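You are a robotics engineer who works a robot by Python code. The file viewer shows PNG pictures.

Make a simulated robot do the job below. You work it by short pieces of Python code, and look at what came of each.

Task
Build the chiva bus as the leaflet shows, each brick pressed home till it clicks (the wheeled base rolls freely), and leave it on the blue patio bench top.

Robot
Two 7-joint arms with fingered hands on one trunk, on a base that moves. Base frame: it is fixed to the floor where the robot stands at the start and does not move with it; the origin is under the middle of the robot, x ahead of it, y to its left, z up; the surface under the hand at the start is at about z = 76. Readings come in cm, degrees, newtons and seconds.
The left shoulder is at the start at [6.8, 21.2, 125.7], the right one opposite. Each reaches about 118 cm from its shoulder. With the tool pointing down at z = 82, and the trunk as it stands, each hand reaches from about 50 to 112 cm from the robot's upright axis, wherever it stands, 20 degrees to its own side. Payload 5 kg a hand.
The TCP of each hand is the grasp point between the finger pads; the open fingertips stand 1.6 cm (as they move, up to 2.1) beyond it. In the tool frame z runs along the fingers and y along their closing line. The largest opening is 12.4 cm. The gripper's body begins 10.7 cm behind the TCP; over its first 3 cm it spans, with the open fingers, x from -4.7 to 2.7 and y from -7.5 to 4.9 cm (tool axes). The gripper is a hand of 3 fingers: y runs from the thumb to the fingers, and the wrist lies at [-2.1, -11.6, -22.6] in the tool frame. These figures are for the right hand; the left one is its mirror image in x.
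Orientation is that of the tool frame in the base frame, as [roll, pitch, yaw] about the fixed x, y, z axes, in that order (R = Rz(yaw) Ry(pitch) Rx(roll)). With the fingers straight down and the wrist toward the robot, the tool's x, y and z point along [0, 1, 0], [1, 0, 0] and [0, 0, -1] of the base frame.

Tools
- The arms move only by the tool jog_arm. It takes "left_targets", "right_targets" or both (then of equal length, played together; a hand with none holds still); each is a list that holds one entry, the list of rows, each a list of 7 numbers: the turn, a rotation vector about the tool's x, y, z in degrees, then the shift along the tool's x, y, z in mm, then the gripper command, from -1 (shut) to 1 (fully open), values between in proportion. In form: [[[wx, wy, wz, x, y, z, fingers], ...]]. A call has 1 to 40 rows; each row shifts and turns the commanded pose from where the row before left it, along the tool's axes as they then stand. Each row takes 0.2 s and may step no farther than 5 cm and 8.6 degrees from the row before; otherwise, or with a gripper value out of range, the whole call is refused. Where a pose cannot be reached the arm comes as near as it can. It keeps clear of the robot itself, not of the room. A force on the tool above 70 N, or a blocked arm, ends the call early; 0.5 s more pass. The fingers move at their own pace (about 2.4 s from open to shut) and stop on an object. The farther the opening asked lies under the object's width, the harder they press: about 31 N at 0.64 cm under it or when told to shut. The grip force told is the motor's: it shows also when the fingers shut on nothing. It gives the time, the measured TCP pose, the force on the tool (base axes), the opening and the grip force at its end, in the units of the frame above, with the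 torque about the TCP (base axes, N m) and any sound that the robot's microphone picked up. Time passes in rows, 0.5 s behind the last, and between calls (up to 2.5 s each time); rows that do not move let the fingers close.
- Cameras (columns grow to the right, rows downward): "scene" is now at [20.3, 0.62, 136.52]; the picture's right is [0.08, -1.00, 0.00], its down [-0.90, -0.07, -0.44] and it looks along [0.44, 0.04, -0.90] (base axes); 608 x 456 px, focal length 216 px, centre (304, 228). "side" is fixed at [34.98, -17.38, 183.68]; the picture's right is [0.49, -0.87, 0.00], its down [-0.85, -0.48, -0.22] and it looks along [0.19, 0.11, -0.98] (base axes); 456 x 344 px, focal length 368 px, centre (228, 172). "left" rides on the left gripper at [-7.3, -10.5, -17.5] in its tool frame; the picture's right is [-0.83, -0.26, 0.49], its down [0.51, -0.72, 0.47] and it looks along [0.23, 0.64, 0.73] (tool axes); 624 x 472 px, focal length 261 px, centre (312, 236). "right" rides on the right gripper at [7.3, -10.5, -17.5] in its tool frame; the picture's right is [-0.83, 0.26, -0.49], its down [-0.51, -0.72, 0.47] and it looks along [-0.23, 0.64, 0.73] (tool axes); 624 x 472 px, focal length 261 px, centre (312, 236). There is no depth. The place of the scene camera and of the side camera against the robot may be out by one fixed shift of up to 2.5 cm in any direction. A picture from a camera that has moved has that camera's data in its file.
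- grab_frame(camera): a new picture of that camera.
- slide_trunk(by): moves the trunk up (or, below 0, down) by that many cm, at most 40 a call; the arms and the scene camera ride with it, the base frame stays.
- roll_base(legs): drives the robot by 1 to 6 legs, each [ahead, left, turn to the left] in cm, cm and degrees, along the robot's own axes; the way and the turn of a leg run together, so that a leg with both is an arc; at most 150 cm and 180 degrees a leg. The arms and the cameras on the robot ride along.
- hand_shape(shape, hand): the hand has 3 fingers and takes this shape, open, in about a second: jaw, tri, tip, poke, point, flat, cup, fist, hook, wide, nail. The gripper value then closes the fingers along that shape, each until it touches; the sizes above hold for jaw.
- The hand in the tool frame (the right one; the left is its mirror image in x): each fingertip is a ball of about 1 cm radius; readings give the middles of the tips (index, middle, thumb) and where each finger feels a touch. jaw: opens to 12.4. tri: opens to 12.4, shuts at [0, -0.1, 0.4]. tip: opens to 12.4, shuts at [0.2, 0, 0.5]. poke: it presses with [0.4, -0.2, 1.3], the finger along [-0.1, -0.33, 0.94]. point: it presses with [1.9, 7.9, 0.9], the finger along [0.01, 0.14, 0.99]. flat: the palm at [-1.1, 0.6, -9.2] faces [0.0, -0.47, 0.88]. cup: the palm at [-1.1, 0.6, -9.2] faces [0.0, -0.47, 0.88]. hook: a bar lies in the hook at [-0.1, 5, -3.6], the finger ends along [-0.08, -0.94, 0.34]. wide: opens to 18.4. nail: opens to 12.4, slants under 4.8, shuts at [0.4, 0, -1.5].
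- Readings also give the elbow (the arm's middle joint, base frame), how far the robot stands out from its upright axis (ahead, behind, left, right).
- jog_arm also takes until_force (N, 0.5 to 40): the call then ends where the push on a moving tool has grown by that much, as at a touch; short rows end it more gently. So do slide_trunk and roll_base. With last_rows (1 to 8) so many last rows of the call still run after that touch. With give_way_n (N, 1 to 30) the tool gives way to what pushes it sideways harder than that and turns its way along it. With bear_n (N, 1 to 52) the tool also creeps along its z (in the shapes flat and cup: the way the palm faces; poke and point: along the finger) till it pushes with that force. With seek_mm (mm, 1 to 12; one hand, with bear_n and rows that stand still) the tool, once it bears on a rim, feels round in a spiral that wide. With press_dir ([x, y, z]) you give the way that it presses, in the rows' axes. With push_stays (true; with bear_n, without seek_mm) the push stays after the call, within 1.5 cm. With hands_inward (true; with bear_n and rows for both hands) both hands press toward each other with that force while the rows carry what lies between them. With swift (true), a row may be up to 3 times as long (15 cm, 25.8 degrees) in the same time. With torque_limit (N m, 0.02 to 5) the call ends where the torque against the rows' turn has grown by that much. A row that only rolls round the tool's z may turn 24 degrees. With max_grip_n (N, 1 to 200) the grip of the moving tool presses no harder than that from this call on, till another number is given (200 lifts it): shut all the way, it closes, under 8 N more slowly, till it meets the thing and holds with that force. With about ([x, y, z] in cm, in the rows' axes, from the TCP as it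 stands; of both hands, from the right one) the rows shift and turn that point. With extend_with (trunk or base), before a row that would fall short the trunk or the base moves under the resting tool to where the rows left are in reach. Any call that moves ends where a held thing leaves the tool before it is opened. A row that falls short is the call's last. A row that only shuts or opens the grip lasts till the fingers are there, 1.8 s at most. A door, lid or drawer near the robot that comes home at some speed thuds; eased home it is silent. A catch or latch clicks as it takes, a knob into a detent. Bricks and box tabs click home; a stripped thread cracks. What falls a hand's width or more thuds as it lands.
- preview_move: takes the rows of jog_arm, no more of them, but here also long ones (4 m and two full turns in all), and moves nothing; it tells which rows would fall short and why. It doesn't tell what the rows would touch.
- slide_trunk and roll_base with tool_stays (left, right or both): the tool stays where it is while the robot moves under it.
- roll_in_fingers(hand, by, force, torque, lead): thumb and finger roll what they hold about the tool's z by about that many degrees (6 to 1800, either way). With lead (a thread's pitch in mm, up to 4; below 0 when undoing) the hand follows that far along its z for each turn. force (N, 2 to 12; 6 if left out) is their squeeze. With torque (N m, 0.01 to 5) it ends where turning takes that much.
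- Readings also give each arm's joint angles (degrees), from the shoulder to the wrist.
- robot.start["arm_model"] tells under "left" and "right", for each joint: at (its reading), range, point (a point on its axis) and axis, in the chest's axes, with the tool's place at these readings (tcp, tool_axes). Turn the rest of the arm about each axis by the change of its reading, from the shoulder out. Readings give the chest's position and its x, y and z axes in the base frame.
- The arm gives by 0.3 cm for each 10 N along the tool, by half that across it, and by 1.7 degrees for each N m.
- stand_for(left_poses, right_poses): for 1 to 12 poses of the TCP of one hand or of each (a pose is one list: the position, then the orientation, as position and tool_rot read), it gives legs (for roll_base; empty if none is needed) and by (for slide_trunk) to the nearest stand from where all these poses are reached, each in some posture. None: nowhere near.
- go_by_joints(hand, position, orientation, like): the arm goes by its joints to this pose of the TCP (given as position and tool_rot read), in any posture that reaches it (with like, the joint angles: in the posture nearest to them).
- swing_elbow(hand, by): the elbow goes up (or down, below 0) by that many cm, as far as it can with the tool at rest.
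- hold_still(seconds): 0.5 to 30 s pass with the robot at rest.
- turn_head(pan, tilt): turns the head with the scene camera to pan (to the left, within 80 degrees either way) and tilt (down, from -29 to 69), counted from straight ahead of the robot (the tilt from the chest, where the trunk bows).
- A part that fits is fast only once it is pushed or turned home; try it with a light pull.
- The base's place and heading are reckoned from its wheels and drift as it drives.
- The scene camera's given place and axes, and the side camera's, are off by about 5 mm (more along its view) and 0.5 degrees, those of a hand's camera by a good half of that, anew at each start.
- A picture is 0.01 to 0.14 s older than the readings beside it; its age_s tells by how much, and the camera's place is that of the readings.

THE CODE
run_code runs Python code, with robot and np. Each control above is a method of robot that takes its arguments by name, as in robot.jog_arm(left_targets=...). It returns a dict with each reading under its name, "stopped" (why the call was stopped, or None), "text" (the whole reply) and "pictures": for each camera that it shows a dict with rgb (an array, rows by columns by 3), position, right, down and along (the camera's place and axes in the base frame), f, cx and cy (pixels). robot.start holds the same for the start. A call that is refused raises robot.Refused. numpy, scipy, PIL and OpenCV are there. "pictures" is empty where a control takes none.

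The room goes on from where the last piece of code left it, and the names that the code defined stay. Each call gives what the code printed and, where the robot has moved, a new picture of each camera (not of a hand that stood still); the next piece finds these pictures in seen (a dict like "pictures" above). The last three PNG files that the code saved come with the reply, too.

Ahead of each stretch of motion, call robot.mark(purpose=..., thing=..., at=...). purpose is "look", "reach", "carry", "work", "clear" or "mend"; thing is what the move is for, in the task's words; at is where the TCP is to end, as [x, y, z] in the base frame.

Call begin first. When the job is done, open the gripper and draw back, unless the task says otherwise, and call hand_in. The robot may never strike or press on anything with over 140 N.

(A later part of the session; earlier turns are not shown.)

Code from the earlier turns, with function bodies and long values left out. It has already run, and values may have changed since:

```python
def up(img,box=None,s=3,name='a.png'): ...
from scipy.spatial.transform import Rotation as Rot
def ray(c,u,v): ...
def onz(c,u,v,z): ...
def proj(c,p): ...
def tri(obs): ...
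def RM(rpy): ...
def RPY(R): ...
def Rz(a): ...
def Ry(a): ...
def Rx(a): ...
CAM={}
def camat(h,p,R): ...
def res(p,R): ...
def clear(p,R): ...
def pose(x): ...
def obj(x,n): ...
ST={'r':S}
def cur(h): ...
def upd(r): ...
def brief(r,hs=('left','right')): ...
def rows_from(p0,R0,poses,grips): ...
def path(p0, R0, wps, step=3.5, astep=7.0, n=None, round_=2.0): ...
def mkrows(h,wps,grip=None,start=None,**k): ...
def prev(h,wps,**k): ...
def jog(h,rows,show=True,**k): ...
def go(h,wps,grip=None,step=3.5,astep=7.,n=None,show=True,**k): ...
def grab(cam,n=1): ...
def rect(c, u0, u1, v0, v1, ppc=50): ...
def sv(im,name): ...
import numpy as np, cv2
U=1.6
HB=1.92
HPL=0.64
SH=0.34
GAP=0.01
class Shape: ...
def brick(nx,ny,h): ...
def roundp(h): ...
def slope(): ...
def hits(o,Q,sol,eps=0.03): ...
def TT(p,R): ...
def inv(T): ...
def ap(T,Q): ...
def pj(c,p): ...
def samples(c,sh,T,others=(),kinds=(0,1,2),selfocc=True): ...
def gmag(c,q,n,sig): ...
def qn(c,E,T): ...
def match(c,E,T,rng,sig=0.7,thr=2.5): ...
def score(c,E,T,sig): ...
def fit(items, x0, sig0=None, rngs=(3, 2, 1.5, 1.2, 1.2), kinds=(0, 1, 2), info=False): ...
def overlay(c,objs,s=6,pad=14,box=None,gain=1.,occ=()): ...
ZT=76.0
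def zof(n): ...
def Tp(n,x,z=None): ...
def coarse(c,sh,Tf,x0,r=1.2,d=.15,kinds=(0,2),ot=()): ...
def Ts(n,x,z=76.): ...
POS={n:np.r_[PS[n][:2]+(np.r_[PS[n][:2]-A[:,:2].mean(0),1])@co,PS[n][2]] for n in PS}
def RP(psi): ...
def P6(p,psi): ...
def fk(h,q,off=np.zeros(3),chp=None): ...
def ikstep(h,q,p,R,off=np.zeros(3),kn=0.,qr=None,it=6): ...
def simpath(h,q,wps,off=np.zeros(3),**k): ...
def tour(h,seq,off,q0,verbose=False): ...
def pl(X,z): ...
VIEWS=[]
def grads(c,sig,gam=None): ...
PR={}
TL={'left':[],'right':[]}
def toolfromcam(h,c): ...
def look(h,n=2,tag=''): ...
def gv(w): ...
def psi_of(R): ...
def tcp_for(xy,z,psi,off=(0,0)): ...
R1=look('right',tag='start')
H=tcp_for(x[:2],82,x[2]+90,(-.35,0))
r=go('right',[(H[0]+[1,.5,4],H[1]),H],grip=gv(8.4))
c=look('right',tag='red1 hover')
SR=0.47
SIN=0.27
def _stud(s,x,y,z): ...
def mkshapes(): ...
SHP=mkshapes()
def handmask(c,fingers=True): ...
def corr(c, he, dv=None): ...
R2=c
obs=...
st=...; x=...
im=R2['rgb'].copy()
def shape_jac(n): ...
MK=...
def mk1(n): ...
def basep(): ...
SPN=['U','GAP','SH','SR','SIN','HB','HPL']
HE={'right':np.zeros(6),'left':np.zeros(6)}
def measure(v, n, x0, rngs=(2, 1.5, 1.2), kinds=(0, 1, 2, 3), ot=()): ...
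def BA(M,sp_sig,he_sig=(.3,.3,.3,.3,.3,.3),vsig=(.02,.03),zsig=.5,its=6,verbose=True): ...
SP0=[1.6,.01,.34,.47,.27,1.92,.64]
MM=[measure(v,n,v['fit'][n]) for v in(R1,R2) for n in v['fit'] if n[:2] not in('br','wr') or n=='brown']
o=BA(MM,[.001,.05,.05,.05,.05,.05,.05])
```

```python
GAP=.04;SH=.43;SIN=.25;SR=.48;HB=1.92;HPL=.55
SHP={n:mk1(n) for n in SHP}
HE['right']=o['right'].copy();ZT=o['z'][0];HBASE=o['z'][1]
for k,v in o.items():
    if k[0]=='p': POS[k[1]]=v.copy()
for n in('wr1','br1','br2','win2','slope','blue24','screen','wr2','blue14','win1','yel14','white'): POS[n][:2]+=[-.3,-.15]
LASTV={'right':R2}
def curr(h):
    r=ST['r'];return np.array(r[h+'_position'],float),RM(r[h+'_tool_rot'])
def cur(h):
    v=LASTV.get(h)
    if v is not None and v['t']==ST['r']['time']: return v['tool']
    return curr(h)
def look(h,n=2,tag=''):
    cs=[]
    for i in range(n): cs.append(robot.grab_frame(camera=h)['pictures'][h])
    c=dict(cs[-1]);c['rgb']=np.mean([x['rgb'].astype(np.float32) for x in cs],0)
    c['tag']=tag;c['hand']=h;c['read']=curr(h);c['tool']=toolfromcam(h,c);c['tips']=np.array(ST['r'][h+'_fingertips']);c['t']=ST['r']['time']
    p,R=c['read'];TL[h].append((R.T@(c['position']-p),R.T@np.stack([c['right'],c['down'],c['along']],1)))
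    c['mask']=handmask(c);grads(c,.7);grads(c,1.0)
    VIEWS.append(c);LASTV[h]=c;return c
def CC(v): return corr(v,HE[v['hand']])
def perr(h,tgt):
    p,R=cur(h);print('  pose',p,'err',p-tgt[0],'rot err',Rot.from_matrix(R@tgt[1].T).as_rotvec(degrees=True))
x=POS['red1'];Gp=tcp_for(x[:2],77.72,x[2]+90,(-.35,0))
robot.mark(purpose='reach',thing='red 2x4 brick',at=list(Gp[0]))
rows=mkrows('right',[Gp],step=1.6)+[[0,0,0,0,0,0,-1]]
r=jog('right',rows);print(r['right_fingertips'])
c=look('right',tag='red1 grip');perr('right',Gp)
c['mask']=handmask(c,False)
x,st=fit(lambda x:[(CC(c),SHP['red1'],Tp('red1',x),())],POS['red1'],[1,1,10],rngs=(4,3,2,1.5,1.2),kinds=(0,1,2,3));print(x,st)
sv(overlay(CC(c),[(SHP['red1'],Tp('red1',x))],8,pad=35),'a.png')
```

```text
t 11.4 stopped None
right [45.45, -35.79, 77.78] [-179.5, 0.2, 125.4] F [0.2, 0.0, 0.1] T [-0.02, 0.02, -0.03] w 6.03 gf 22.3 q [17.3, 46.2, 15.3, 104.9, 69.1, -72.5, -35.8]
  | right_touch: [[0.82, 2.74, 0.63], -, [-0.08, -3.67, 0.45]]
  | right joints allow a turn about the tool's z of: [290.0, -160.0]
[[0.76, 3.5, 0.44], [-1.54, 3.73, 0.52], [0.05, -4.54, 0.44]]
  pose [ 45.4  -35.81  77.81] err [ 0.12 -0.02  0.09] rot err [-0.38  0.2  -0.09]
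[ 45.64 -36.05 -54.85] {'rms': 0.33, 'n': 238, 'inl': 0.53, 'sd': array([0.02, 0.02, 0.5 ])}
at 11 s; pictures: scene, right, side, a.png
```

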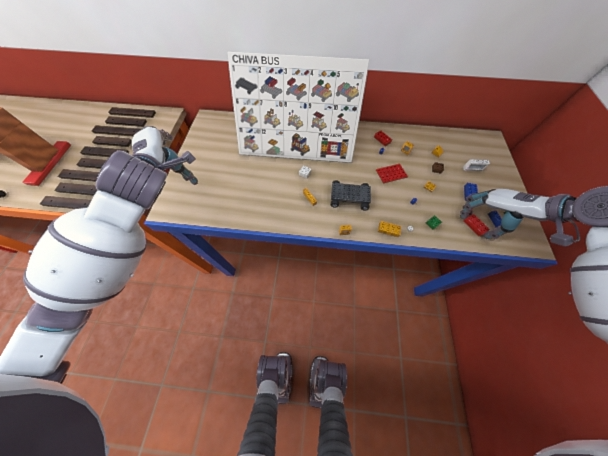

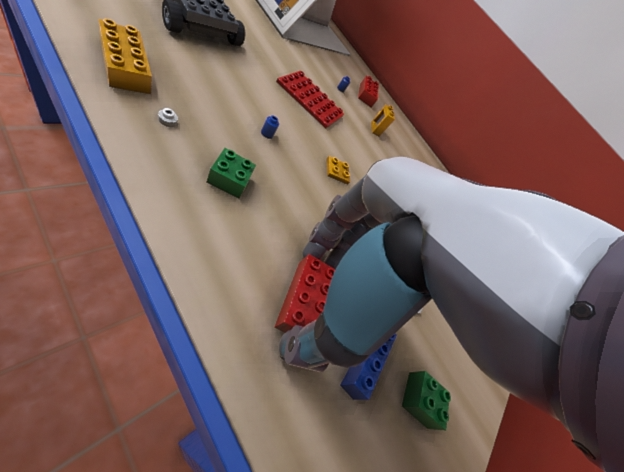

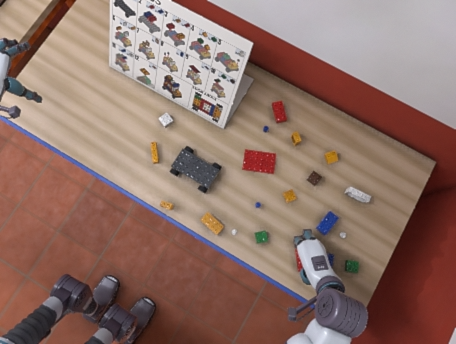

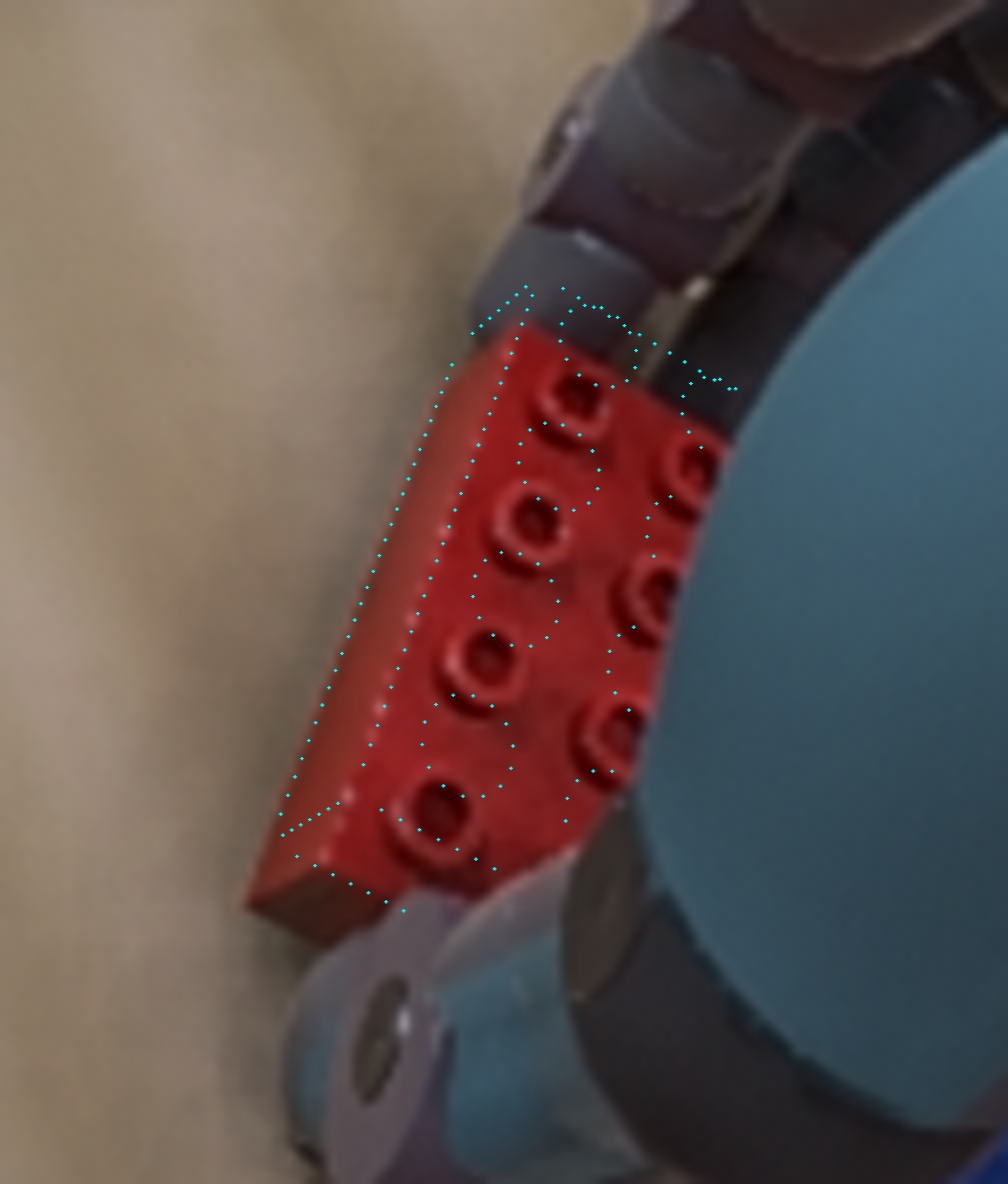

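```python
K4=(0,1,2,3)
def fit_table(v,n,x0,r=.7,dz=0.,ot=(),show=None,z=None):
    c=CC(v);zz=ZT if z is None else z
    x=coarse(c,SHP[n],lambda x:Tp(n,x,zz),x0,r=r,d=.1,kinds=K4,ot=ot)
    x,st=fit(lambda x:[(c,SHP[n],Tp(n,x,zz),ot)],x,[1,1,10],rngs=(2.5,2,1.5,1.2,1.2),kinds=K4)
    print(' ',n,x,st['rms'],st['inl'],st['n'])
    if show: sv(overlay(c,[(SHP[n],Tp(n,x,zz))],8,pad=30,occ=ot),show)
    return x
def T6(T0,d):
    T=T0.copy();T[:3,3]+=d[:3];T[:3,:3]=Rot.from_rotvec(np.radians(d[3:6])).as_matrix()@T0[:3,:3];return T
def fit6(vs,sh,T0,sig=(.3,.3,.1,3,3,5),ot=(),rngs=(2,1.5,1.2,1.2),kinds=K4):
    cs=[CC(v) for v in vs]
    d,st=fit(lambda d:[(c,sh,T6(T0,d),ot) for c in cs],np.zeros(6),sig,rngs=rngs,kinds=kinds)
    print('  fit6 d',d,st['rms'],st['inl'],st['n'],'sd',st['sd']);return T6(T0,d)
def toolT(v): return TT(*v['tool'])
def showT(T,name=''):
    print(' ',name,T[:3,3],'rot',Rot.from_matrix(T[:3,:3]).as_euler('xyz',degrees=True))
x=fit_table(c,'red1',POS['red1']+[-.37,-.27,0])
T=fit6([c],SHP['red1'],Tp('red1',x),(.3,.3,.5,5,5,5));showT(T)
sv(overlay(CC(c),[(SHP['red1'],Tp('red1',x))],8,pad=30),'a.png')
HELD=inv(toolT(c))@Tp('red1',x);showT(HELD,'in hand')
```

```text
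red1 [ 45.05 -36.42 -54.95] 0.29 0.86 225
  fit6 d [ 0.08  0.   -0.07 -0.04 -0.99  0.04] 0.27 0.86 227 sd [0.11 0.03 0.14 0.82 0.71 0.4 ]
   [ 45.13 -36.42  75.8 ] rot [  0.79  -0.6  -54.91]
  in hand [-0.29 -0.63  1.95] rot [-179.62   -0.19 -179.35]
at 11 s; pictures: a.png
```

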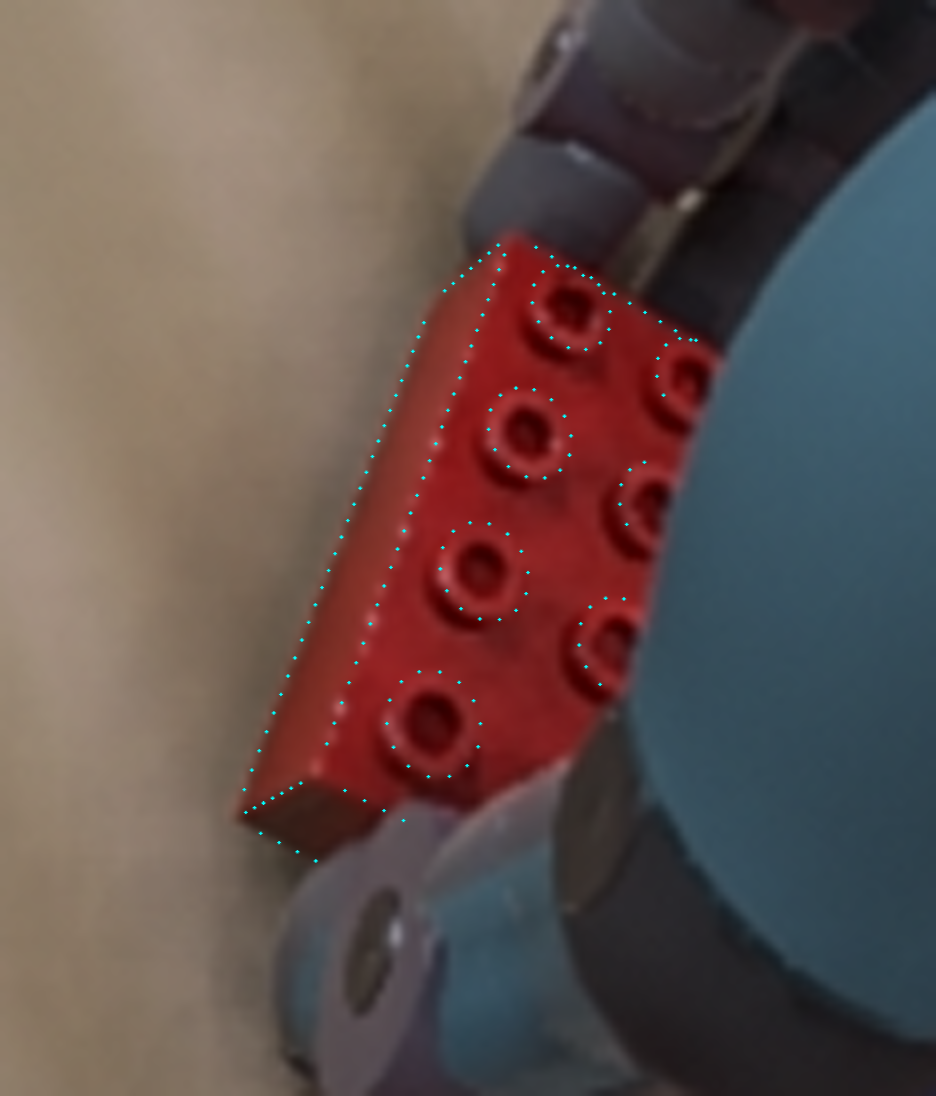

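```python
LV=[0,HB,2*HB,3*HB]
TGT=dict(red1=(5,2,0),blue24=(3,2,0),yel24=(7,2,0),red2=(1,2,0),slope=(7,2,HB),green1=(3,2,HB),wr1=(7.5,3.5,HB),wr2=(7.5,.5,HB),screen=(5.5,2,HB),yel14=(.5,2,HB),
 win1=(3,.5,HB),win2=(3,3.5,HB),br1=(.5,.5,2*HB),br2=(.5,3.5,2*HB),roof=(3,2,3*HB),green2=(1,3,3*HB+HPL),brown=(1,1,3*HB+HPL),blue14=(5.5,2,3*HB+HPL),white=(4,2,3*HB+HPL),yplate=(1,2,4*HB+HPL))
def Trel(n,k=0):
    X,Y,z=TGT[n];return TT([(X-4)*U,(Y-2)*U,z],Rz(k))
TB=Tp('base',POS['base']);BUILT=[]
def place_pose(n,k=0,dz=0.,held=None):
    T=TB@Trel(n,k)@inv(HELD if held is None else held);return T[:3,3]+[0,0,dz],T[:3,:3]
H=place_pose('red1',dz=1.3);p,R=cur('right');print(H[0],RPY(H[1]))
robot.mark(purpose='carry',thing='red 2x4 brick',at=list(place_pose('red1')[0]))
r=go('right',[(p+[0,0,3],R),(p+[.8,5,7.5],RP(30)),(H[0]+[-.3,-4,3.2],H[1]),H])
print(r['right_fingertips'])
c=look('right',tag='red1 over');perr('right',H)
```

```text
[52.98  1.27 82.14] [-179.62    0.19   88.99]
t 14.7 stopped None
right [53.06, 1.3, 82.16] [-179.3, 0.0, 88.8] F [0.3, 0.1, -0.2] T [-0.02, -0.03, 0.01] w 5.13 gf 31.1 q [40.4, 19.7, -22.5, 121.3, 7.8, -93.9, 29.9]
  | right_touch: [[0.81, 2.89, 0.54], [-1.66, 2.83, 0.56], [-0.01, -3.45, 0.31]]
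  | right joints allow a turn about the tool's z of: [90.0, -240.0]
[[0.76, 3.5, 0.44], [-1.6, 3.52, 0.51], [0.02, -4.15, 0.23]]
  pose [53.    1.36 82.01] err [ 0.02  0.1  -0.13] rot err [ 0.07  0.34 -0.09]
at 15 s; pictures: scene, right, side
```

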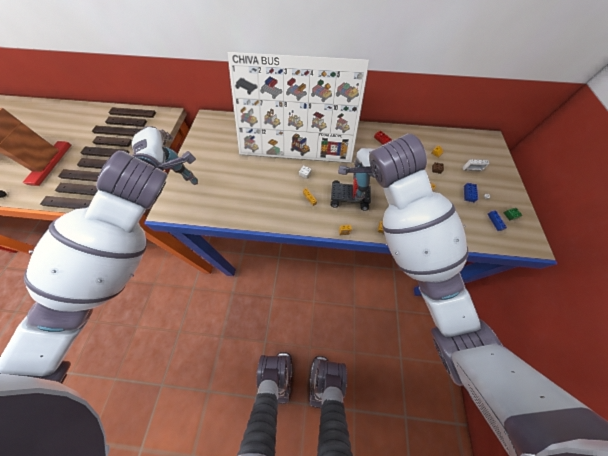

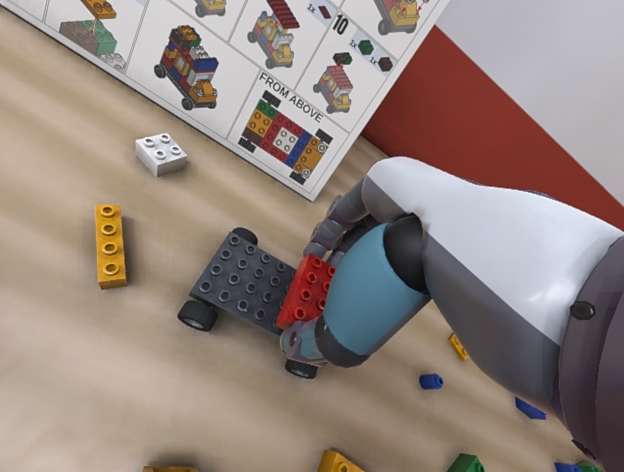

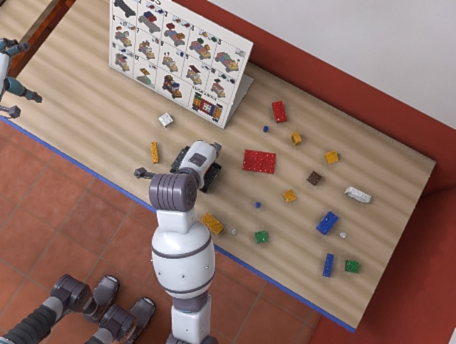

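```python
def heldfit(v,n,held,sig=(.2,.2,.06,2,2,3),r=.4,ot=()):
    m=v['mask'];v['mask']=handmask(v,False);c=CC(v);T0=toolT(v)@held
    x=coarse(c,SHP[n],lambda x:T6(T0,np.r_[x[:2],0,0,0,0]),[0,0],r=r,d=.08,kinds=K4,ot=ot)
    T=fit6([v],SHP[n],T6(T0,np.r_[x[:2],0,0,0,0]),sig,ot=ot);v['mask']=m
    return T
Tb=heldfit(c,'red1',HELD);showT(Tb,'brick');showT(inv(toolT(c))@Tb,'in hand')
x=fit_table(c,'base',POS['base'],r=.5,ot=[(SHP['red1'],Tb)])
T=fit6([c],SHP['base'],Tp('base',x),(.5,.5,.5,3,3,3),ot=[(SHP['red1'],Tb)]);showT(T,'base free')
m=c['mask'];c['mask']=handmask(c,False)
sv(overlay(CC(c),[(SHP['base'],Tp('base',x)),(SHP['red1'],Tb)],8,pad=20),'a.png');c['mask']=m
c['fit']={'base':x}
for n in('yel14','white','br1'): c['fit'][n]=fit_table(c,n,POS[n])
showT(inv(Tp('base',x))@Tb,'brick in base')
```

```text
fit6 d [ 0.01 -0.03  0.    0.16  0.12 -0.5 ] 0.25 0.9 220 sd [0.04 0.03 0.05 0.66 0.57 0.33]
  brick [52.51  1.06 80.08] rot [ -0.47   0.21 -92.25]
  in hand [-0.31 -0.46  1.94] rot [-179.75   -0.36 -178.85]
  base [ 52.37   3.03 -91.77] 0.28 0.9 564
  fit6 d [ 0.1  -0.01 -0.2   0.51 -0.78  0.25] 0.26 0.91 575 sd [0.03 0.01 0.06 0.54 0.44 0.2 ]
  base free [52.46  3.02 78.7 ] rot [  0.77   0.53 -91.52]
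  yel14 [ 50.75  16.31 -51.92] 0.31 0.81 227
  white [  61.04   18.7  -113.27] 0.26 0.87 199
  br1 [ 52.11 -17.68 -62.02] 0.32 0.74 85
  brick in base [1.97 0.2  1.18] rot [-0.47  0.21 -0.48]
at 15 s; pictures: a.png
```

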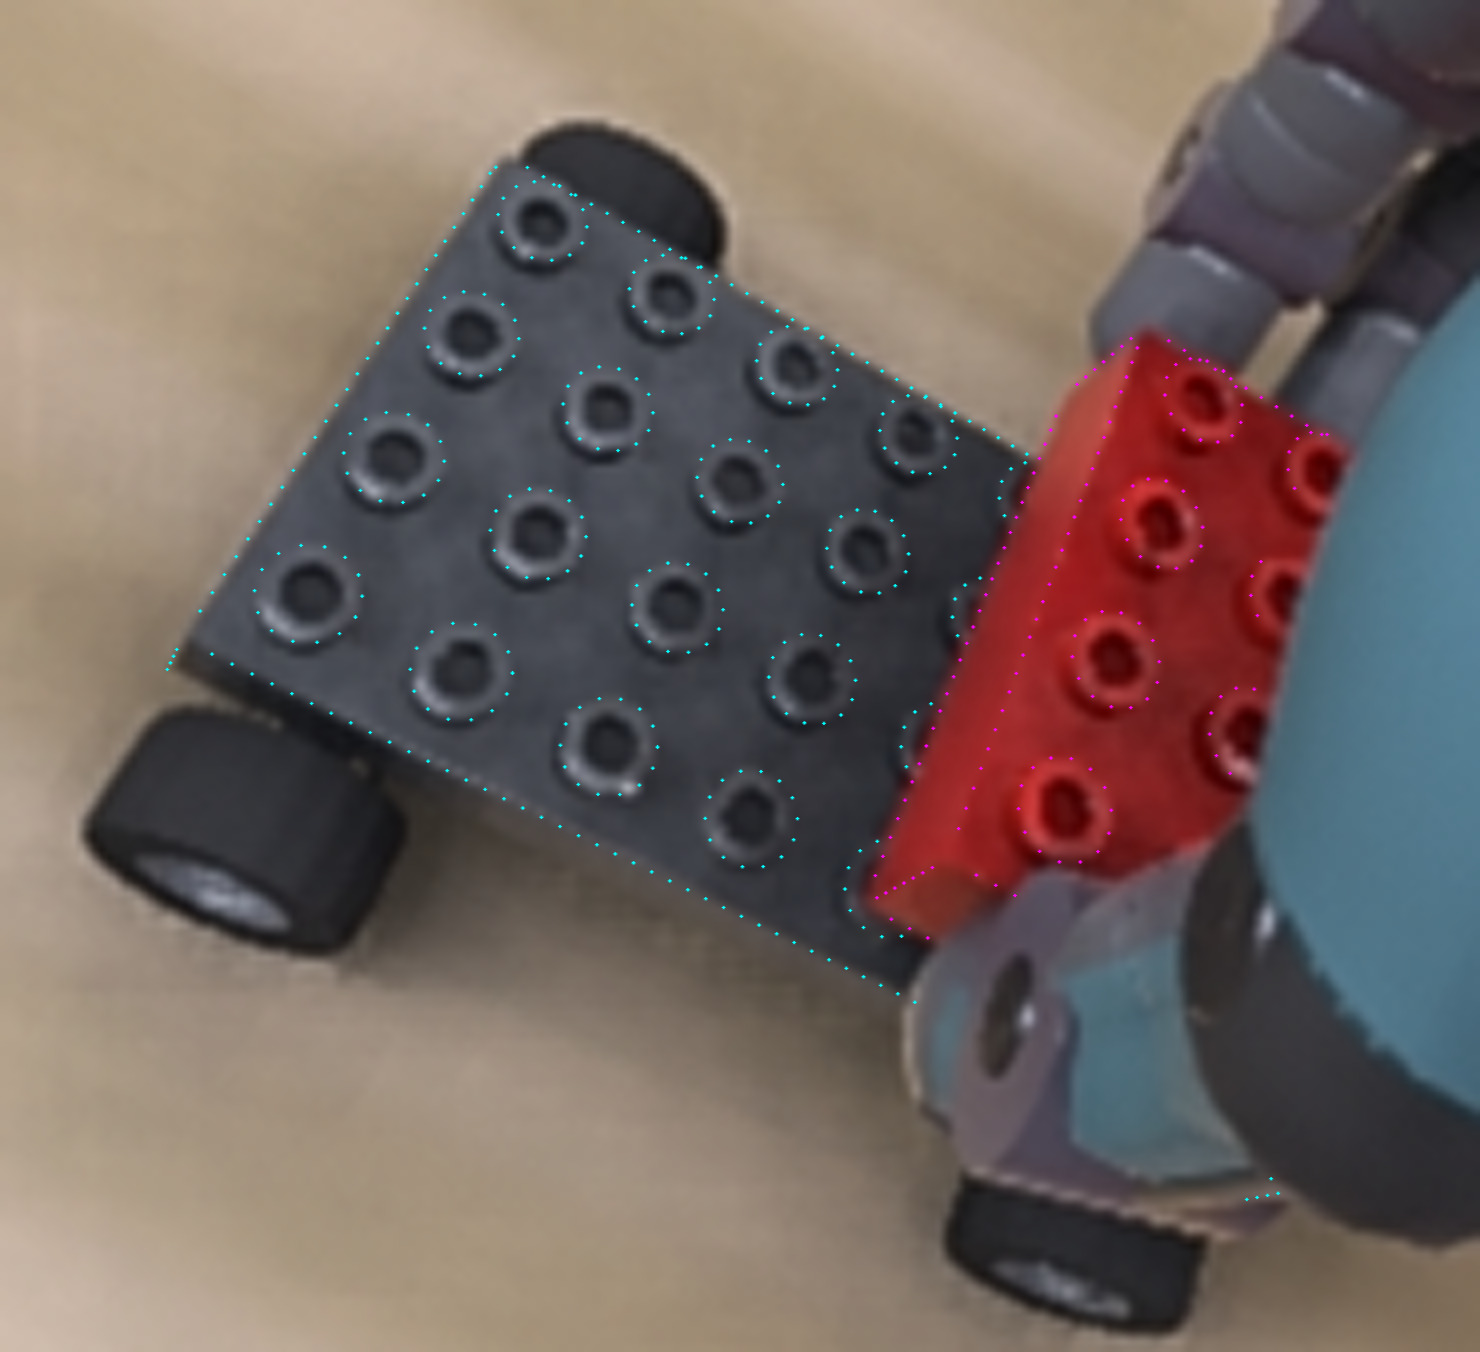

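```python
R4=c;R3=[v for v in VIEWS if v['tag']=='red1 grip'][0]
R3['fit']={n:fit_table(R3,n,POS[n],r=.5) for n in('yel24','green1','green2','roof','yplate','red2','blue14')}
R2['fit']['blue14']=fit_table(R2,'blue14',POS['blue14'],r=.5);R1['fit']['blue14']=fit_table(R1,'blue14',POS['blue14'],r=.5)
SP0=[1.6,.04,.43,.48,.25,1.92,.55]
MM=[]
for v in(R1,R2,R3,R4):
    for n in v['fit']:
        if n in('br1','br2','wr1'): continue
        x0=fit_table(v,n,POS[n] if n!='base' else v['fit'][n],r=.5,ot=[(SHP['red1'],Tb)] if v is R4 else ())
        MM.append(measure(v,n,x0,ot=[(SHP['red1'],Tb)] if v is R4 else ()))
o=BA(MM,[.002,.05,.05,.05,.05,.02,.05])
print({k[1]:v for k,v in o.items() if k[0]=='p'});print([v for k,v in o.items() if k[0]=='v'])
```

```text
yel24 [ 41.17  -9.28 -11.75] 0.27 0.82 347
  green1 [ 44.76 -23.36 -48.89] 0.25 0.92 197
  green2 [ 50.19 -49.26 -68.79] 0.28 0.81 197
  roof [ 64.11 -12.27 -68.4 ] 0.37 0.66 817
  yplate [ 59.4  -24.9  -36.55] 0.29 0.84 178
  red2 [ 80.42 -10.19 -48.34] 0.36 0.69 346
  blue14 [ 47.26 -43.43 -75.69] 0.22 0.89 152
  blue14 [ 47.17 -43.43 -75.82] 0.22 0.91 112
  blue14 [ 47.21 -43.43 -75.44] 0.29 0.76 203
  red1 [ 45.5  -36.07 -54.44] 0.29 0.89 355
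  red2 [ 80.61 -10.05 -48.45] 0.35 0.7 351
  brown [ 67.39 -28.77 -99.23] 0.28 0.69 203
  yplate [ 59.36 -24.92 -36.73] 0.3 0.76 188
  green1 [ 44.71 -23.36 -48.76] 0.25 0.9 163
  green2 [ 50.14 -49.28 -70.98] 0.31 0.74 203
  roof [ 64.07 -12.19 -68.4 ] 0.35 0.74 823
  blue14 [ 47.21 -43.43 -75.44] 0.29 0.76 203
  red1 [ 45.48 -36.08 -54.17] 0.26 0.86 335
  red2 [ 80.57 -10.09 -47.92] 0.39 0.66 346
  yplate [ 59.38 -24.89 -36.5 ] 0.31 0.77 177
  green1 [ 44.71 -23.34 -48.42] 0.27 0.88 199
  green2 [ 50.12 -49.27 -69.38] 0.24 0.86 198
  roof [ 64.09 -12.23 -68.67] 0.34 0.7 823
  yel24 [ 41.13  -9.24 -11.99] 0.28 0.86 347
  base [ 52.29   2.41 -92.35] 0.4 0.58 810
  blue14 [ 47.17 -43.43 -75.82] 0.22 0.91 112
  yel24 [ 41.17  -9.28 -11.75] 0.27 0.82 347
  green1 [ 44.76 -23.36 -48.89] 0.25 0.92 197
  green2 [ 50.19 -49.26 -68.79] 0.28 0.81 197
  roof [ 64.11 -12.27 -68.4 ] 0.37 0.66 817
  yplate [ 59.4  -24.9  -36.55] 0.29 0.84 178
  red2 [ 80.42 -10.19 -48.34] 0.36 0.69 346
  blue14 [ 47.26 -43.43 -75.69] 0.22 0.89 152
  base [ 52.37   3.03 -91.77] 0.28 0.9 564
  yel14 [ 50.75  16.31 -51.92] 0.31 0.81 227
  white [  61.04   18.7  -113.27] 0.26 0.87 199
right [-0.221, -0.207, 0.011, 0.149, 0.081, -0.074] +- [0.1, 0.084, 0.255, 0.042, 0.047, 0.099]
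left [0.0, 0.0, 0.0, 0.0, 0.0, 0.0] +- [0.3, 0.3, 0.3, 0.3, 0.3, 0.3]
z [75.836, 2.749] +- [0.258, 0.038]
sp [1.601, 0.042, 0.449, 0.481, 0.255, 1.88, 0.521] +- [0.002, 0.004, 0.008, 0.004, 0.003, 0.012, 0.016]
rms [0.33 0.39 0.31 0.35 0.3  0.36 0.39 0.34 0.29 0.41 0.35 0.29 0.26 0.38 0.31 0.45 0.26 0.3  0.25 0.29 0.41 0.32 0.39 0.24 0.31 0.35 0.29]
{'red1': array([ 45.55, -36.07, -54.06]), 'red2': array([ 80.6 ,  -9.92, -48.08]), 'brown': array([ 67.44, -28.7 , -99.02]), 'yplate': array([ 59.4 , -24.84, -36.54]), 'green1': array([ 44.73, -23.33, -48.54]), 'green2': array([ 50.24, -49.24, -69.15]), 'roof': array([ 64.08, -12.12, -68.21]), 'blue14': array([ 47.28, -43.41, -75.59]), 'yel24': array([ 41.11,  -9.21, -11.66]), 'base': array([ 52.51,   2.98, -91.56]), 'yel14': array([ 50.74,  16.28, -51.75]), 'white': array([  61.03,   18.71, -113.06])}
[array([ 0.01, -0.  , -0.01,  0.  ,  0.02,  0.02]), array([-0.02,  0.02,  0.  ,  0.  , -0.02, -0.02]), array([ 0.02, -0.02, -0.  , -0.01,  0.01, -0.  ]), array([-0.01,  0.  ,  0.01,  0.01, -0.01,  0.  ])]
at 15 s; pictures: none, as the robot has not moved
```

```python
def adopt(o,poses=True):
    global ZT,HBASE
    HE['right']=o['right'].copy();HE['left']=o['left'].copy();ZT,HBASE=o['z']
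    if poses:
        for k,v in o.items():
            if k[0]=='p' and k[1] in POS: POS[k[1]]=v.copy()
adopt(o);SH=.45;HB=1.9;HPL=.53;SHP={n:mk1(n) for n in SHP}
MM=[m for m in MM if m['n']!='base']
for v in(R1,R2,R3,R4):
    ot=[(SHP['red1'],Tb)] if v is R4 else ()
    x0=fit_table(v,'base',POS['base'],r=.2,ot=ot);MM.append(measure(v,'base',x0,ot=ot))
o=BA(MM,[.002,.05,.05,.05,.05,.02,.05]);adopt(o);print(POS['base'])
m=R3['mask'];R3['mask']=handmask(R3,False)
x=fit_table(R3,'red1',[45.05,-36.42,-54.95],r=.2);HELD=inv(toolT(R3))@Tp('red1',x);showT(HELD)
Tb=heldfit(R4,'red1',HELD);HELD=inv(toolT(R4))@Tb;showT(HELD,'in hand')
x=fit_table(R4,'base',POS['base'],r=.2,ot=[(SHP['red1'],Tb)]);TB=Tp('base',x)
showT(inv(TB)@Tb,'brick in base')
sv(overlay(CC(R2),[(SHP['base'],Tp('base',POS['base']))],12,pad=20),'a.png')
```

```text
base [ 52.39   3.11 -91.23] 0.25 0.9 198
  base [ 52.42   3.01 -91.78] 0.4 0.59 814
  base [ 52.36   3.03 -91.39] 0.41 0.48 214
  base [ 52.52   3.   -91.54] 0.28 0.86 577
right [-0.18, -0.299, 0.014, 0.109, 0.022, 0.039] +- [0.094, 0.074, 0.255, 0.041, 0.046, 0.086]
left [0.0, 0.0, 0.0, 0.0, 0.0, 0.0] +- [0.3, 0.3, 0.3, 0.3, 0.3, 0.3]
z [75.883, 2.689] +- [0.257, 0.028]
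sp [1.599, 0.041, 0.45, 0.477, 0.256, 1.874, 0.527] +- [0.002, 0.004, 0.008, 0.004, 0.003, 0.012, 0.016]
rms [0.33 0.39 0.31 0.35 0.3  0.36 0.39 0.34 0.29 0.41 0.35 0.29 0.26 0.38 0.32 0.26 0.31 0.25 0.29 0.42 0.32 0.38 0.24 0.35 0.29 0.3  0.45 0.47 0.31]
[ 52.42   3.02 -91.68]
  red1 [ 44.97 -36.47 -54.91] 0.3 0.83 223
   [-0.28 -0.72  1.94] rot [-179.62   -0.19 -179.39]
  fit6 d [ 0.01 -0.03 -0.    0.1   0.18 -0.54] 0.25 0.9 217 sd [0.04 0.03 0.05 0.66 0.57 0.34]
  in hand [-0.31 -0.55  1.94] rot [-179.8    -0.3  -178.86]
  base [ 52.44   3.   -91.65] 0.29 0.86 578
  brick in base [1.94 0.03 1.51] rot [-0.52  0.15 -0.6 ]
at 15 s; pictures: a.png
```

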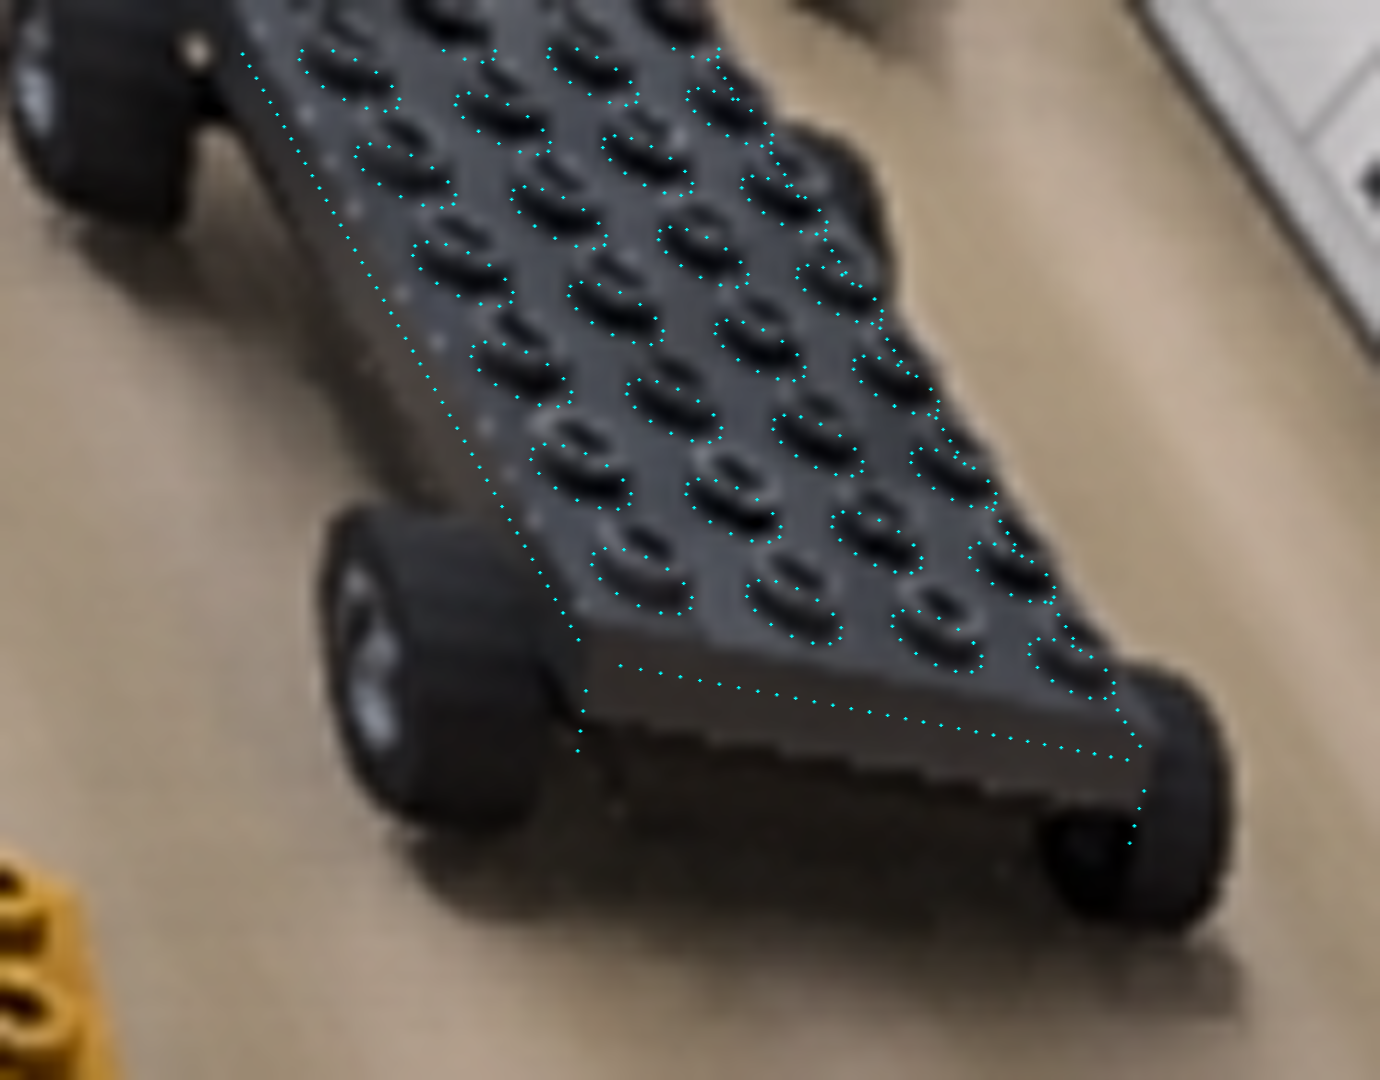

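```python
for hb in(2.9,3.0,3.1,3.2,3.3):
    HBASE=hb;print(hb)
    x=fit_table(R4,'base',POS['base']+np.array([-.5,.25,0])*(hb-2.69),r=.1,ot=[(SHP['red1'],Tb)])
    print([round(float(score(CC(v),samples(CC(v),SHP['base'],Tp('base',x),(),(0,3)),Tp('base',x),.7)),3) for v in(R1,R2,R3)])
HBASE=3.15
xb=fit_table(R4,'base',POS['base']+[-.23,.1,0],r=.1,ot=[(SHP['red1'],Tb)])
sv(overlay(CC(R2),[(SHP['base'],Tp('base',xb))],12,pad=20),'a.png')
sv(overlay(CC(R1),[(SHP['base'],Tp('base',xb))],12,pad=20),'b.png')
```

```text
2.9
  base [ 52.34   3.02 -91.59] 0.28 0.9 565
[5.433, 3.893, 3.386]
3.0
  base [ 52.28   3.02 -91.69] 0.29 0.88 563
[4.811, 3.717, 3.585]
3.1
  base [ 52.23   3.03 -91.7 ] 0.31 0.84 564
[4.07, 3.665, 4.077]
3.2
  base [ 52.19   3.04 -91.6 ] 0.35 0.79 562
[3.926, 4.033, 4.087]
3.3
  base [ 52.15   3.05 -91.52] 0.39 0.7 558
[3.758, 4.317, 4.111]
  base [ 52.21   3.04 -91.65] 0.33 0.83 564
at 15 s; pictures: a.png, b.png
```

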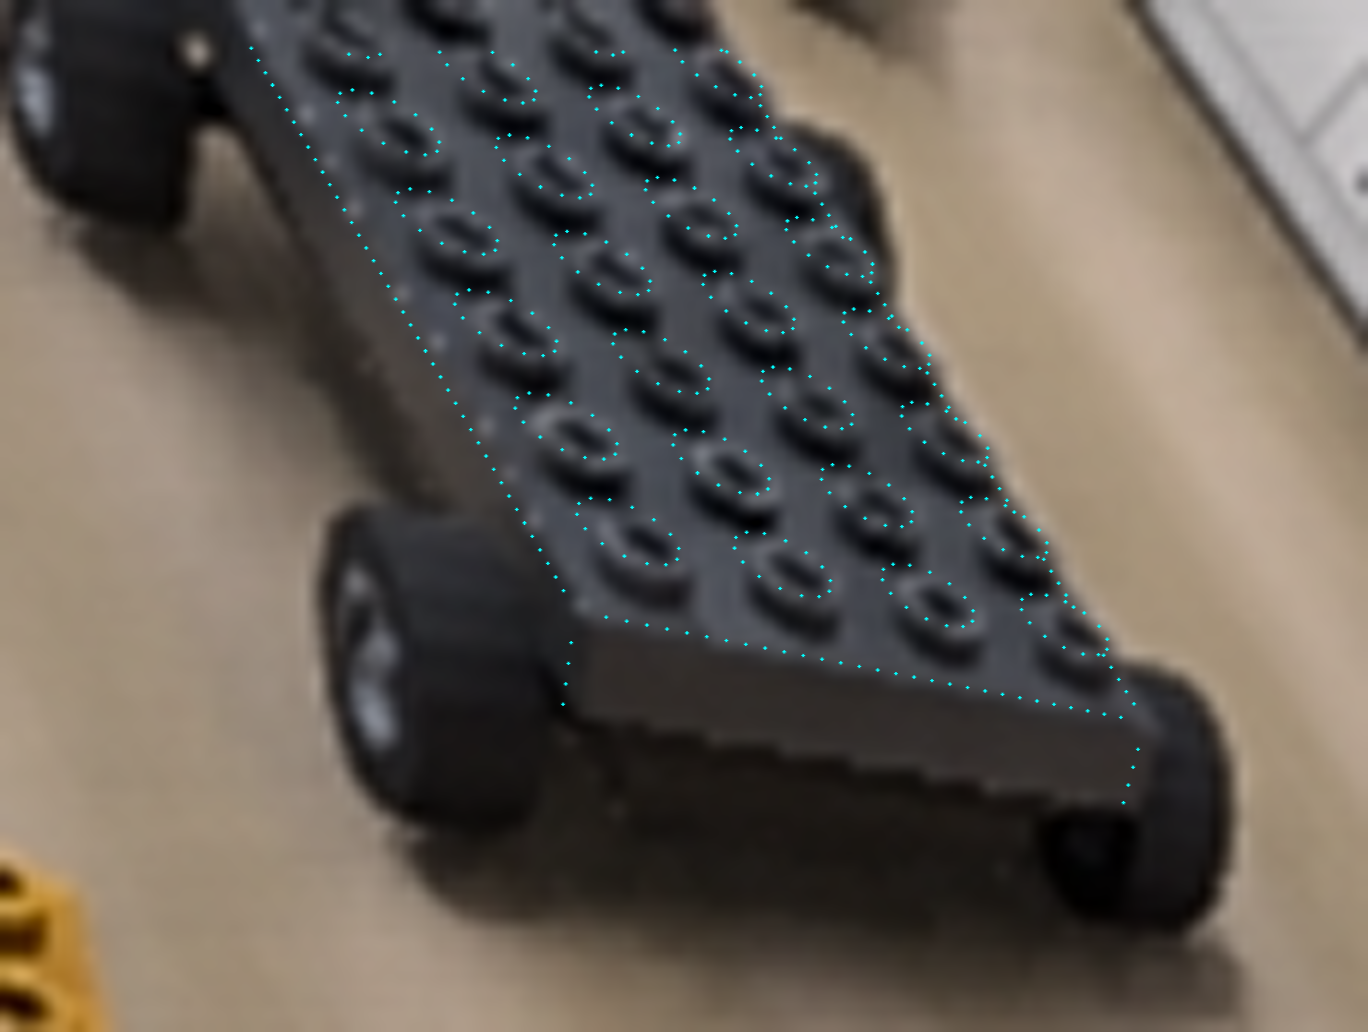

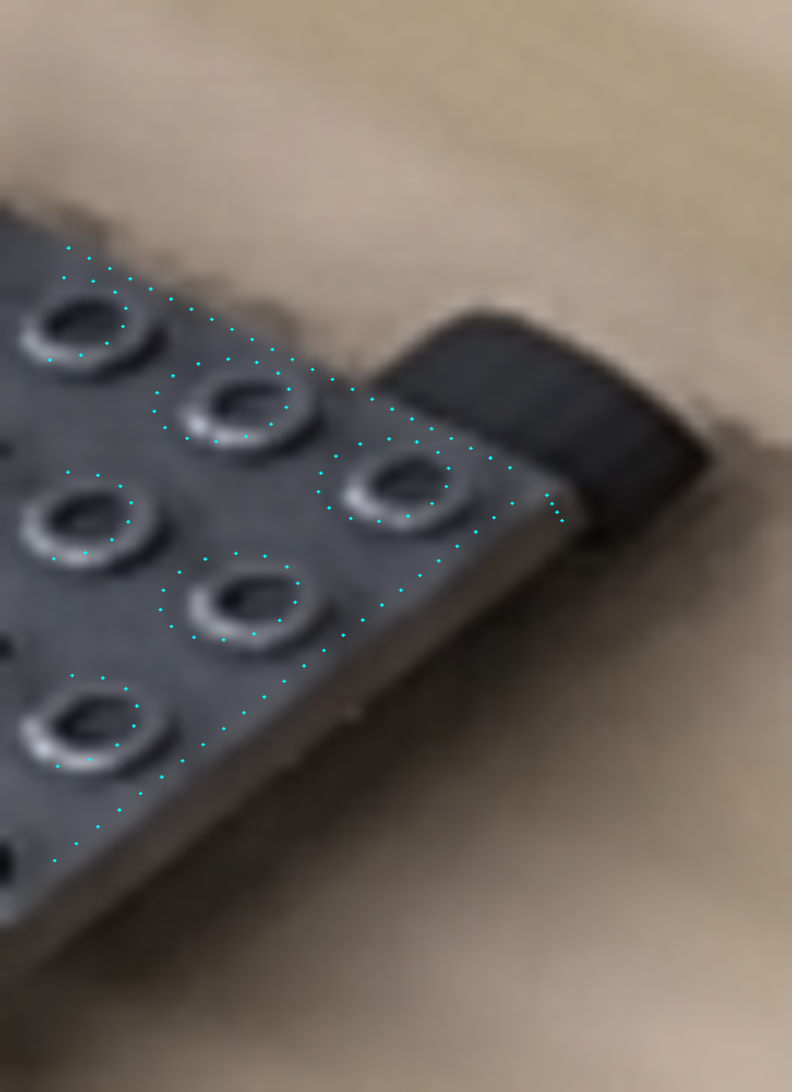

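```python
def BA2(M,sp_sig=(.002,.05,.05,.05,.05,.02,.05),he_sig=(.3,.3,.3,.3,.3,.3),vsig=(.02,.03),zsig=.5,lens=(1e-5,1e-5),its=6,verbose=True,hb=(3.04,.5)):
    keys=list(dict.fromkeys(m['key'] for m in M));vs=list({id(m['v']):m['v'] for m in M}.values())
    x0=[];sg=[];ix={}
    def add(k,v,s): ix[k]=np.arange(len(x0),len(x0)+len(v));x0.extend(v);sg.extend(s)
    for h in('right','left'): add(h,[0]*6,he_sig)
    add('z',[76.,hb[0]],[zsig,hb[1]]);add('sp',SP0,sp_sig);add('lens',[0,0],lens)
    for k in keys: add(('p',k),list([m for m in M if m['key']==k][0]['x'][:3]),[5,5,20])
    for v in vs: add(('v',id(v)),[0]*6,[vsig[0]]*3+[vsig[1]]*3)
    x0=np.array(x0,float);sg=np.array(sg,float);x=x0.copy()
    def r1(m,x):
        v=m['v'];c=corr(v,x[ix[v['hand']]]+x[ix['v',id(v)]]);p=x[ix['p',m['key']]];z=x[ix['z']]
        E=m['E']+m['Js']@(x[ix['sp']]-m['s0'])
        Q=E@Rz(p[2]).T+[p[0],p[1],z[0]+(z[1] if m['n']=='base' else 0)]
        q=pj(c,Q)-[312,236];l=x[ix['lens']];q=q*(1+l[0]+l[1]*(q**2).sum(1,keepdims=True)/261**2)+[312,236]
        return ((q-m['q'])*m['nn']).sum(1)
    for it in range(its):
        A=np.diag(1/sg**2);b=(x-x0)/sg**2;rs=[];cost=0
        for m in M:
            v=m['v'];I=np.r_[ix[v['hand']],ix['z'],ix['sp'],ix['lens'],ix['p',m['key']]];r=r1(m,x);J=[]
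            for i in I: y=x.copy();y[i]+=1e-5;J.append((r1(m,y)-r)/1e-5)
            J=np.array(J).T;J=np.c_[J,J[:,:6]];I=np.r_[I,ix['v',id(v)]]
            w=m['w']/(1+(r/(.5 if it>2 else 4))**2);cost+=(m['w']*np.log(1+(r/.5)**2)).sum()
            A[np.ix_(I,I)]+=J.T@(J*w[:,None]);b[I]+=J.T@(r*w);rs.append(np.sqrt((w*r*r).sum()/max(w.sum(),1e-9)))
        x=x-np.linalg.solve(A,b)
    sd=np.sqrt(np.diag(np.linalg.inv(A)))
    if verbose:
        for k in('right','left','z','sp','lens'):
            if k!='left' or any(v['hand']=='left' for v in vs): print(k,np.round(x[ix[k]],3).tolist(),'+-',np.round(sd[ix[k]],3).tolist())
        print('cost',round(cost,1),'rms',np.round(rs,2))
    return {k:x[i] for k,i in ix.items()}
HE['right']=np.array([-0.157,-0.193,-0.045,0.204,0.027,0.119]);ZT=75.871;HBASE=3.03
MM=[m for m in MM if m['n']!='base']
for v,x0 in((R1,[52.38,2.62,-91.7]),(R2,[52.38,2.58,-91.66]),(R3,[52.38,2.58,-91.66]),(R4,[52.37,3.03,-91.7])):
    ot=[(SHP['red1'],Tb)] if v is R4 else ()
    x0=fit_table(v,'base',x0,r=.1,ot=ot);MM.append(measure(v,'base',x0,ot=ot))
    x0=fit_table(v,'br1',[52.2,-17.9,0],r=.5);MM.append(measure(v,'br1',x0))
    if v is not R4:
        x0=fit_table(v,'wr1',POS['wr1'],r=.5);MM.append(measure(v,'wr1',x0))
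for n in('yel24','green1','yplate'):
    x0=fit_table(R4,n,POS[n]+[0,.3,0],r=.5);MM.append(measure(R4,n,x0))
print('--plain');o=BA2(MM)
print('--lens');o=BA2(MM,lens=(.02,.02))
print('--view');o=BA2(MM,vsig=(.2,.2));print([v for k,v in o.items() if k[0]=='v'])
```

```text
base [ 52.46   2.94 -92.23] 0.31 0.7 203
  br1 [ 52.23 -18.16  -1.4 ] 0.24 0.86 87
  wr1 [ 42.17 -15.99 -67.52] 0.22 0.96 70
  base [ 52.28   2.36 -92.12] 0.4 0.58 810
  br1 [ 52.24 -18.16   4.75] 0.32 0.85 82
  wr1 [ 42.21 -15.91 -67.52] 0.25 0.89 66
  base [ 52.63   3.14 -92.45] 0.29 0.77 171
  br1 [ 52.27 -18.16  -7.32] 0.3 0.8 83
  wr1 [ 42.26 -15.95 -67.52] 0.28 0.83 65
  base [ 52.36   3.03 -91.76] 0.28 0.88 563
  br1 [ 52.12 -17.71  -4.87] 0.3 0.77 82
  yel24 [ 41.16  -8.99 -11.39] 0.24 0.94 35
  green1 [ 44.62 -22.86 -47.9 ] 0.26 0.97 38
  yplate [ 59.21 -24.49 -36.14] 0.17 0.95 20
--plain
right [0.099, -0.291, -0.047, 0.173, -0.079, 0.157] +- [0.088, 0.073, 0.255, 0.039, 0.037, 0.079]
z [75.75, 2.844] +- [0.256, 0.024]
sp [1.6, 0.031, 0.445, 0.48, 0.255, 1.879, 0.555] +- [0.002, 0.003, 0.007, 0.004, 0.003, 0.012, 0.015]
lens [-0.0, -0.0] +- [0.0, 0.0]
cost 4388.7 rms [0.33 0.39 0.31 0.36 0.36 0.37 0.39 0.35 0.29 0.43 0.36 0.3  0.28 0.4  0.34 0.26 0.32 0.26 0.29 0.42 0.33 0.38 0.25 0.32 0.28 0.43 0.32 0.35 0.54 0.37 0.35
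 1.34 0.3  0.3  0.32 0.39 0.36 0.45 0.42]
--lens
right [0.173, -0.125, -0.007, 0.211, -0.063, 0.269] +- [0.091, 0.086, 0.255, 0.041, 0.04, 0.085]
z [75.814, 2.87] +- [0.257, 0.025]
sp [1.6, 0.031, 0.447, 0.48, 0.255, 1.881, 0.552] +- [0.002, 0.003, 0.007, 0.004, 0.003, 0.012, 0.015]
lens [-0.005, -0.002] +- [0.002, 0.001]
cost 4350.2 rms [0.33 0.39 0.31 0.35 0.34 0.36 0.39 0.33 0.29 0.43 0.36 0.3  0.28 0.41 0.33 0.26 0.33 0.26 0.3  0.42 0.33 0.38 0.24 0.32 0.28 0.44 0.31 0.31 0.53 0.37 0.34
 1.31 0.3  0.3  0.3  0.43 0.45 0.48 0.5 ]
--view
right [0.071, -0.243, -0.068, 0.219, -0.043, 0.105] +- [0.235, 0.228, 0.259, 0.112, 0.104, 0.235]
z [75.812, 2.886] +- [0.27, 0.026]
sp [1.6, 0.035, 0.446, 0.48, 0.256, 1.875, 0.54] +- [0.002, 0.004, 0.007, 0.004, 0.003, 0.012, 0.015]
lens [-0.0, -0.0] +- [0.0, 0.0]
cost 4218.8 rms [0.34 0.4  0.31 0.35 0.3  0.36 0.39 0.33 0.29 0.43 0.35 0.29 0.27 0.41 0.37 0.25 0.34 0.27 0.29 0.42 0.33 0.39 0.24 0.34 0.29 0.3  0.28 0.3  0.53 0.35 0.34
 1.08 0.3  0.31 0.29 0.31 0.41 0.27 0.22]
[array([ 0.11,  0.01, -0.03,  0.06, -0.12,  0.11]), array([-0.18, -0.04,  0.01, -0.06,  0.31, -0.11]), array([ 0.03, -0.07,  0.03, -0.05,  0.07,  0.05]), array([ 0.07, -0.01, -0.04,  0.14, -0.28, -0.  ])]
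at 15 s; pictures: none, as the robot has not moved
```

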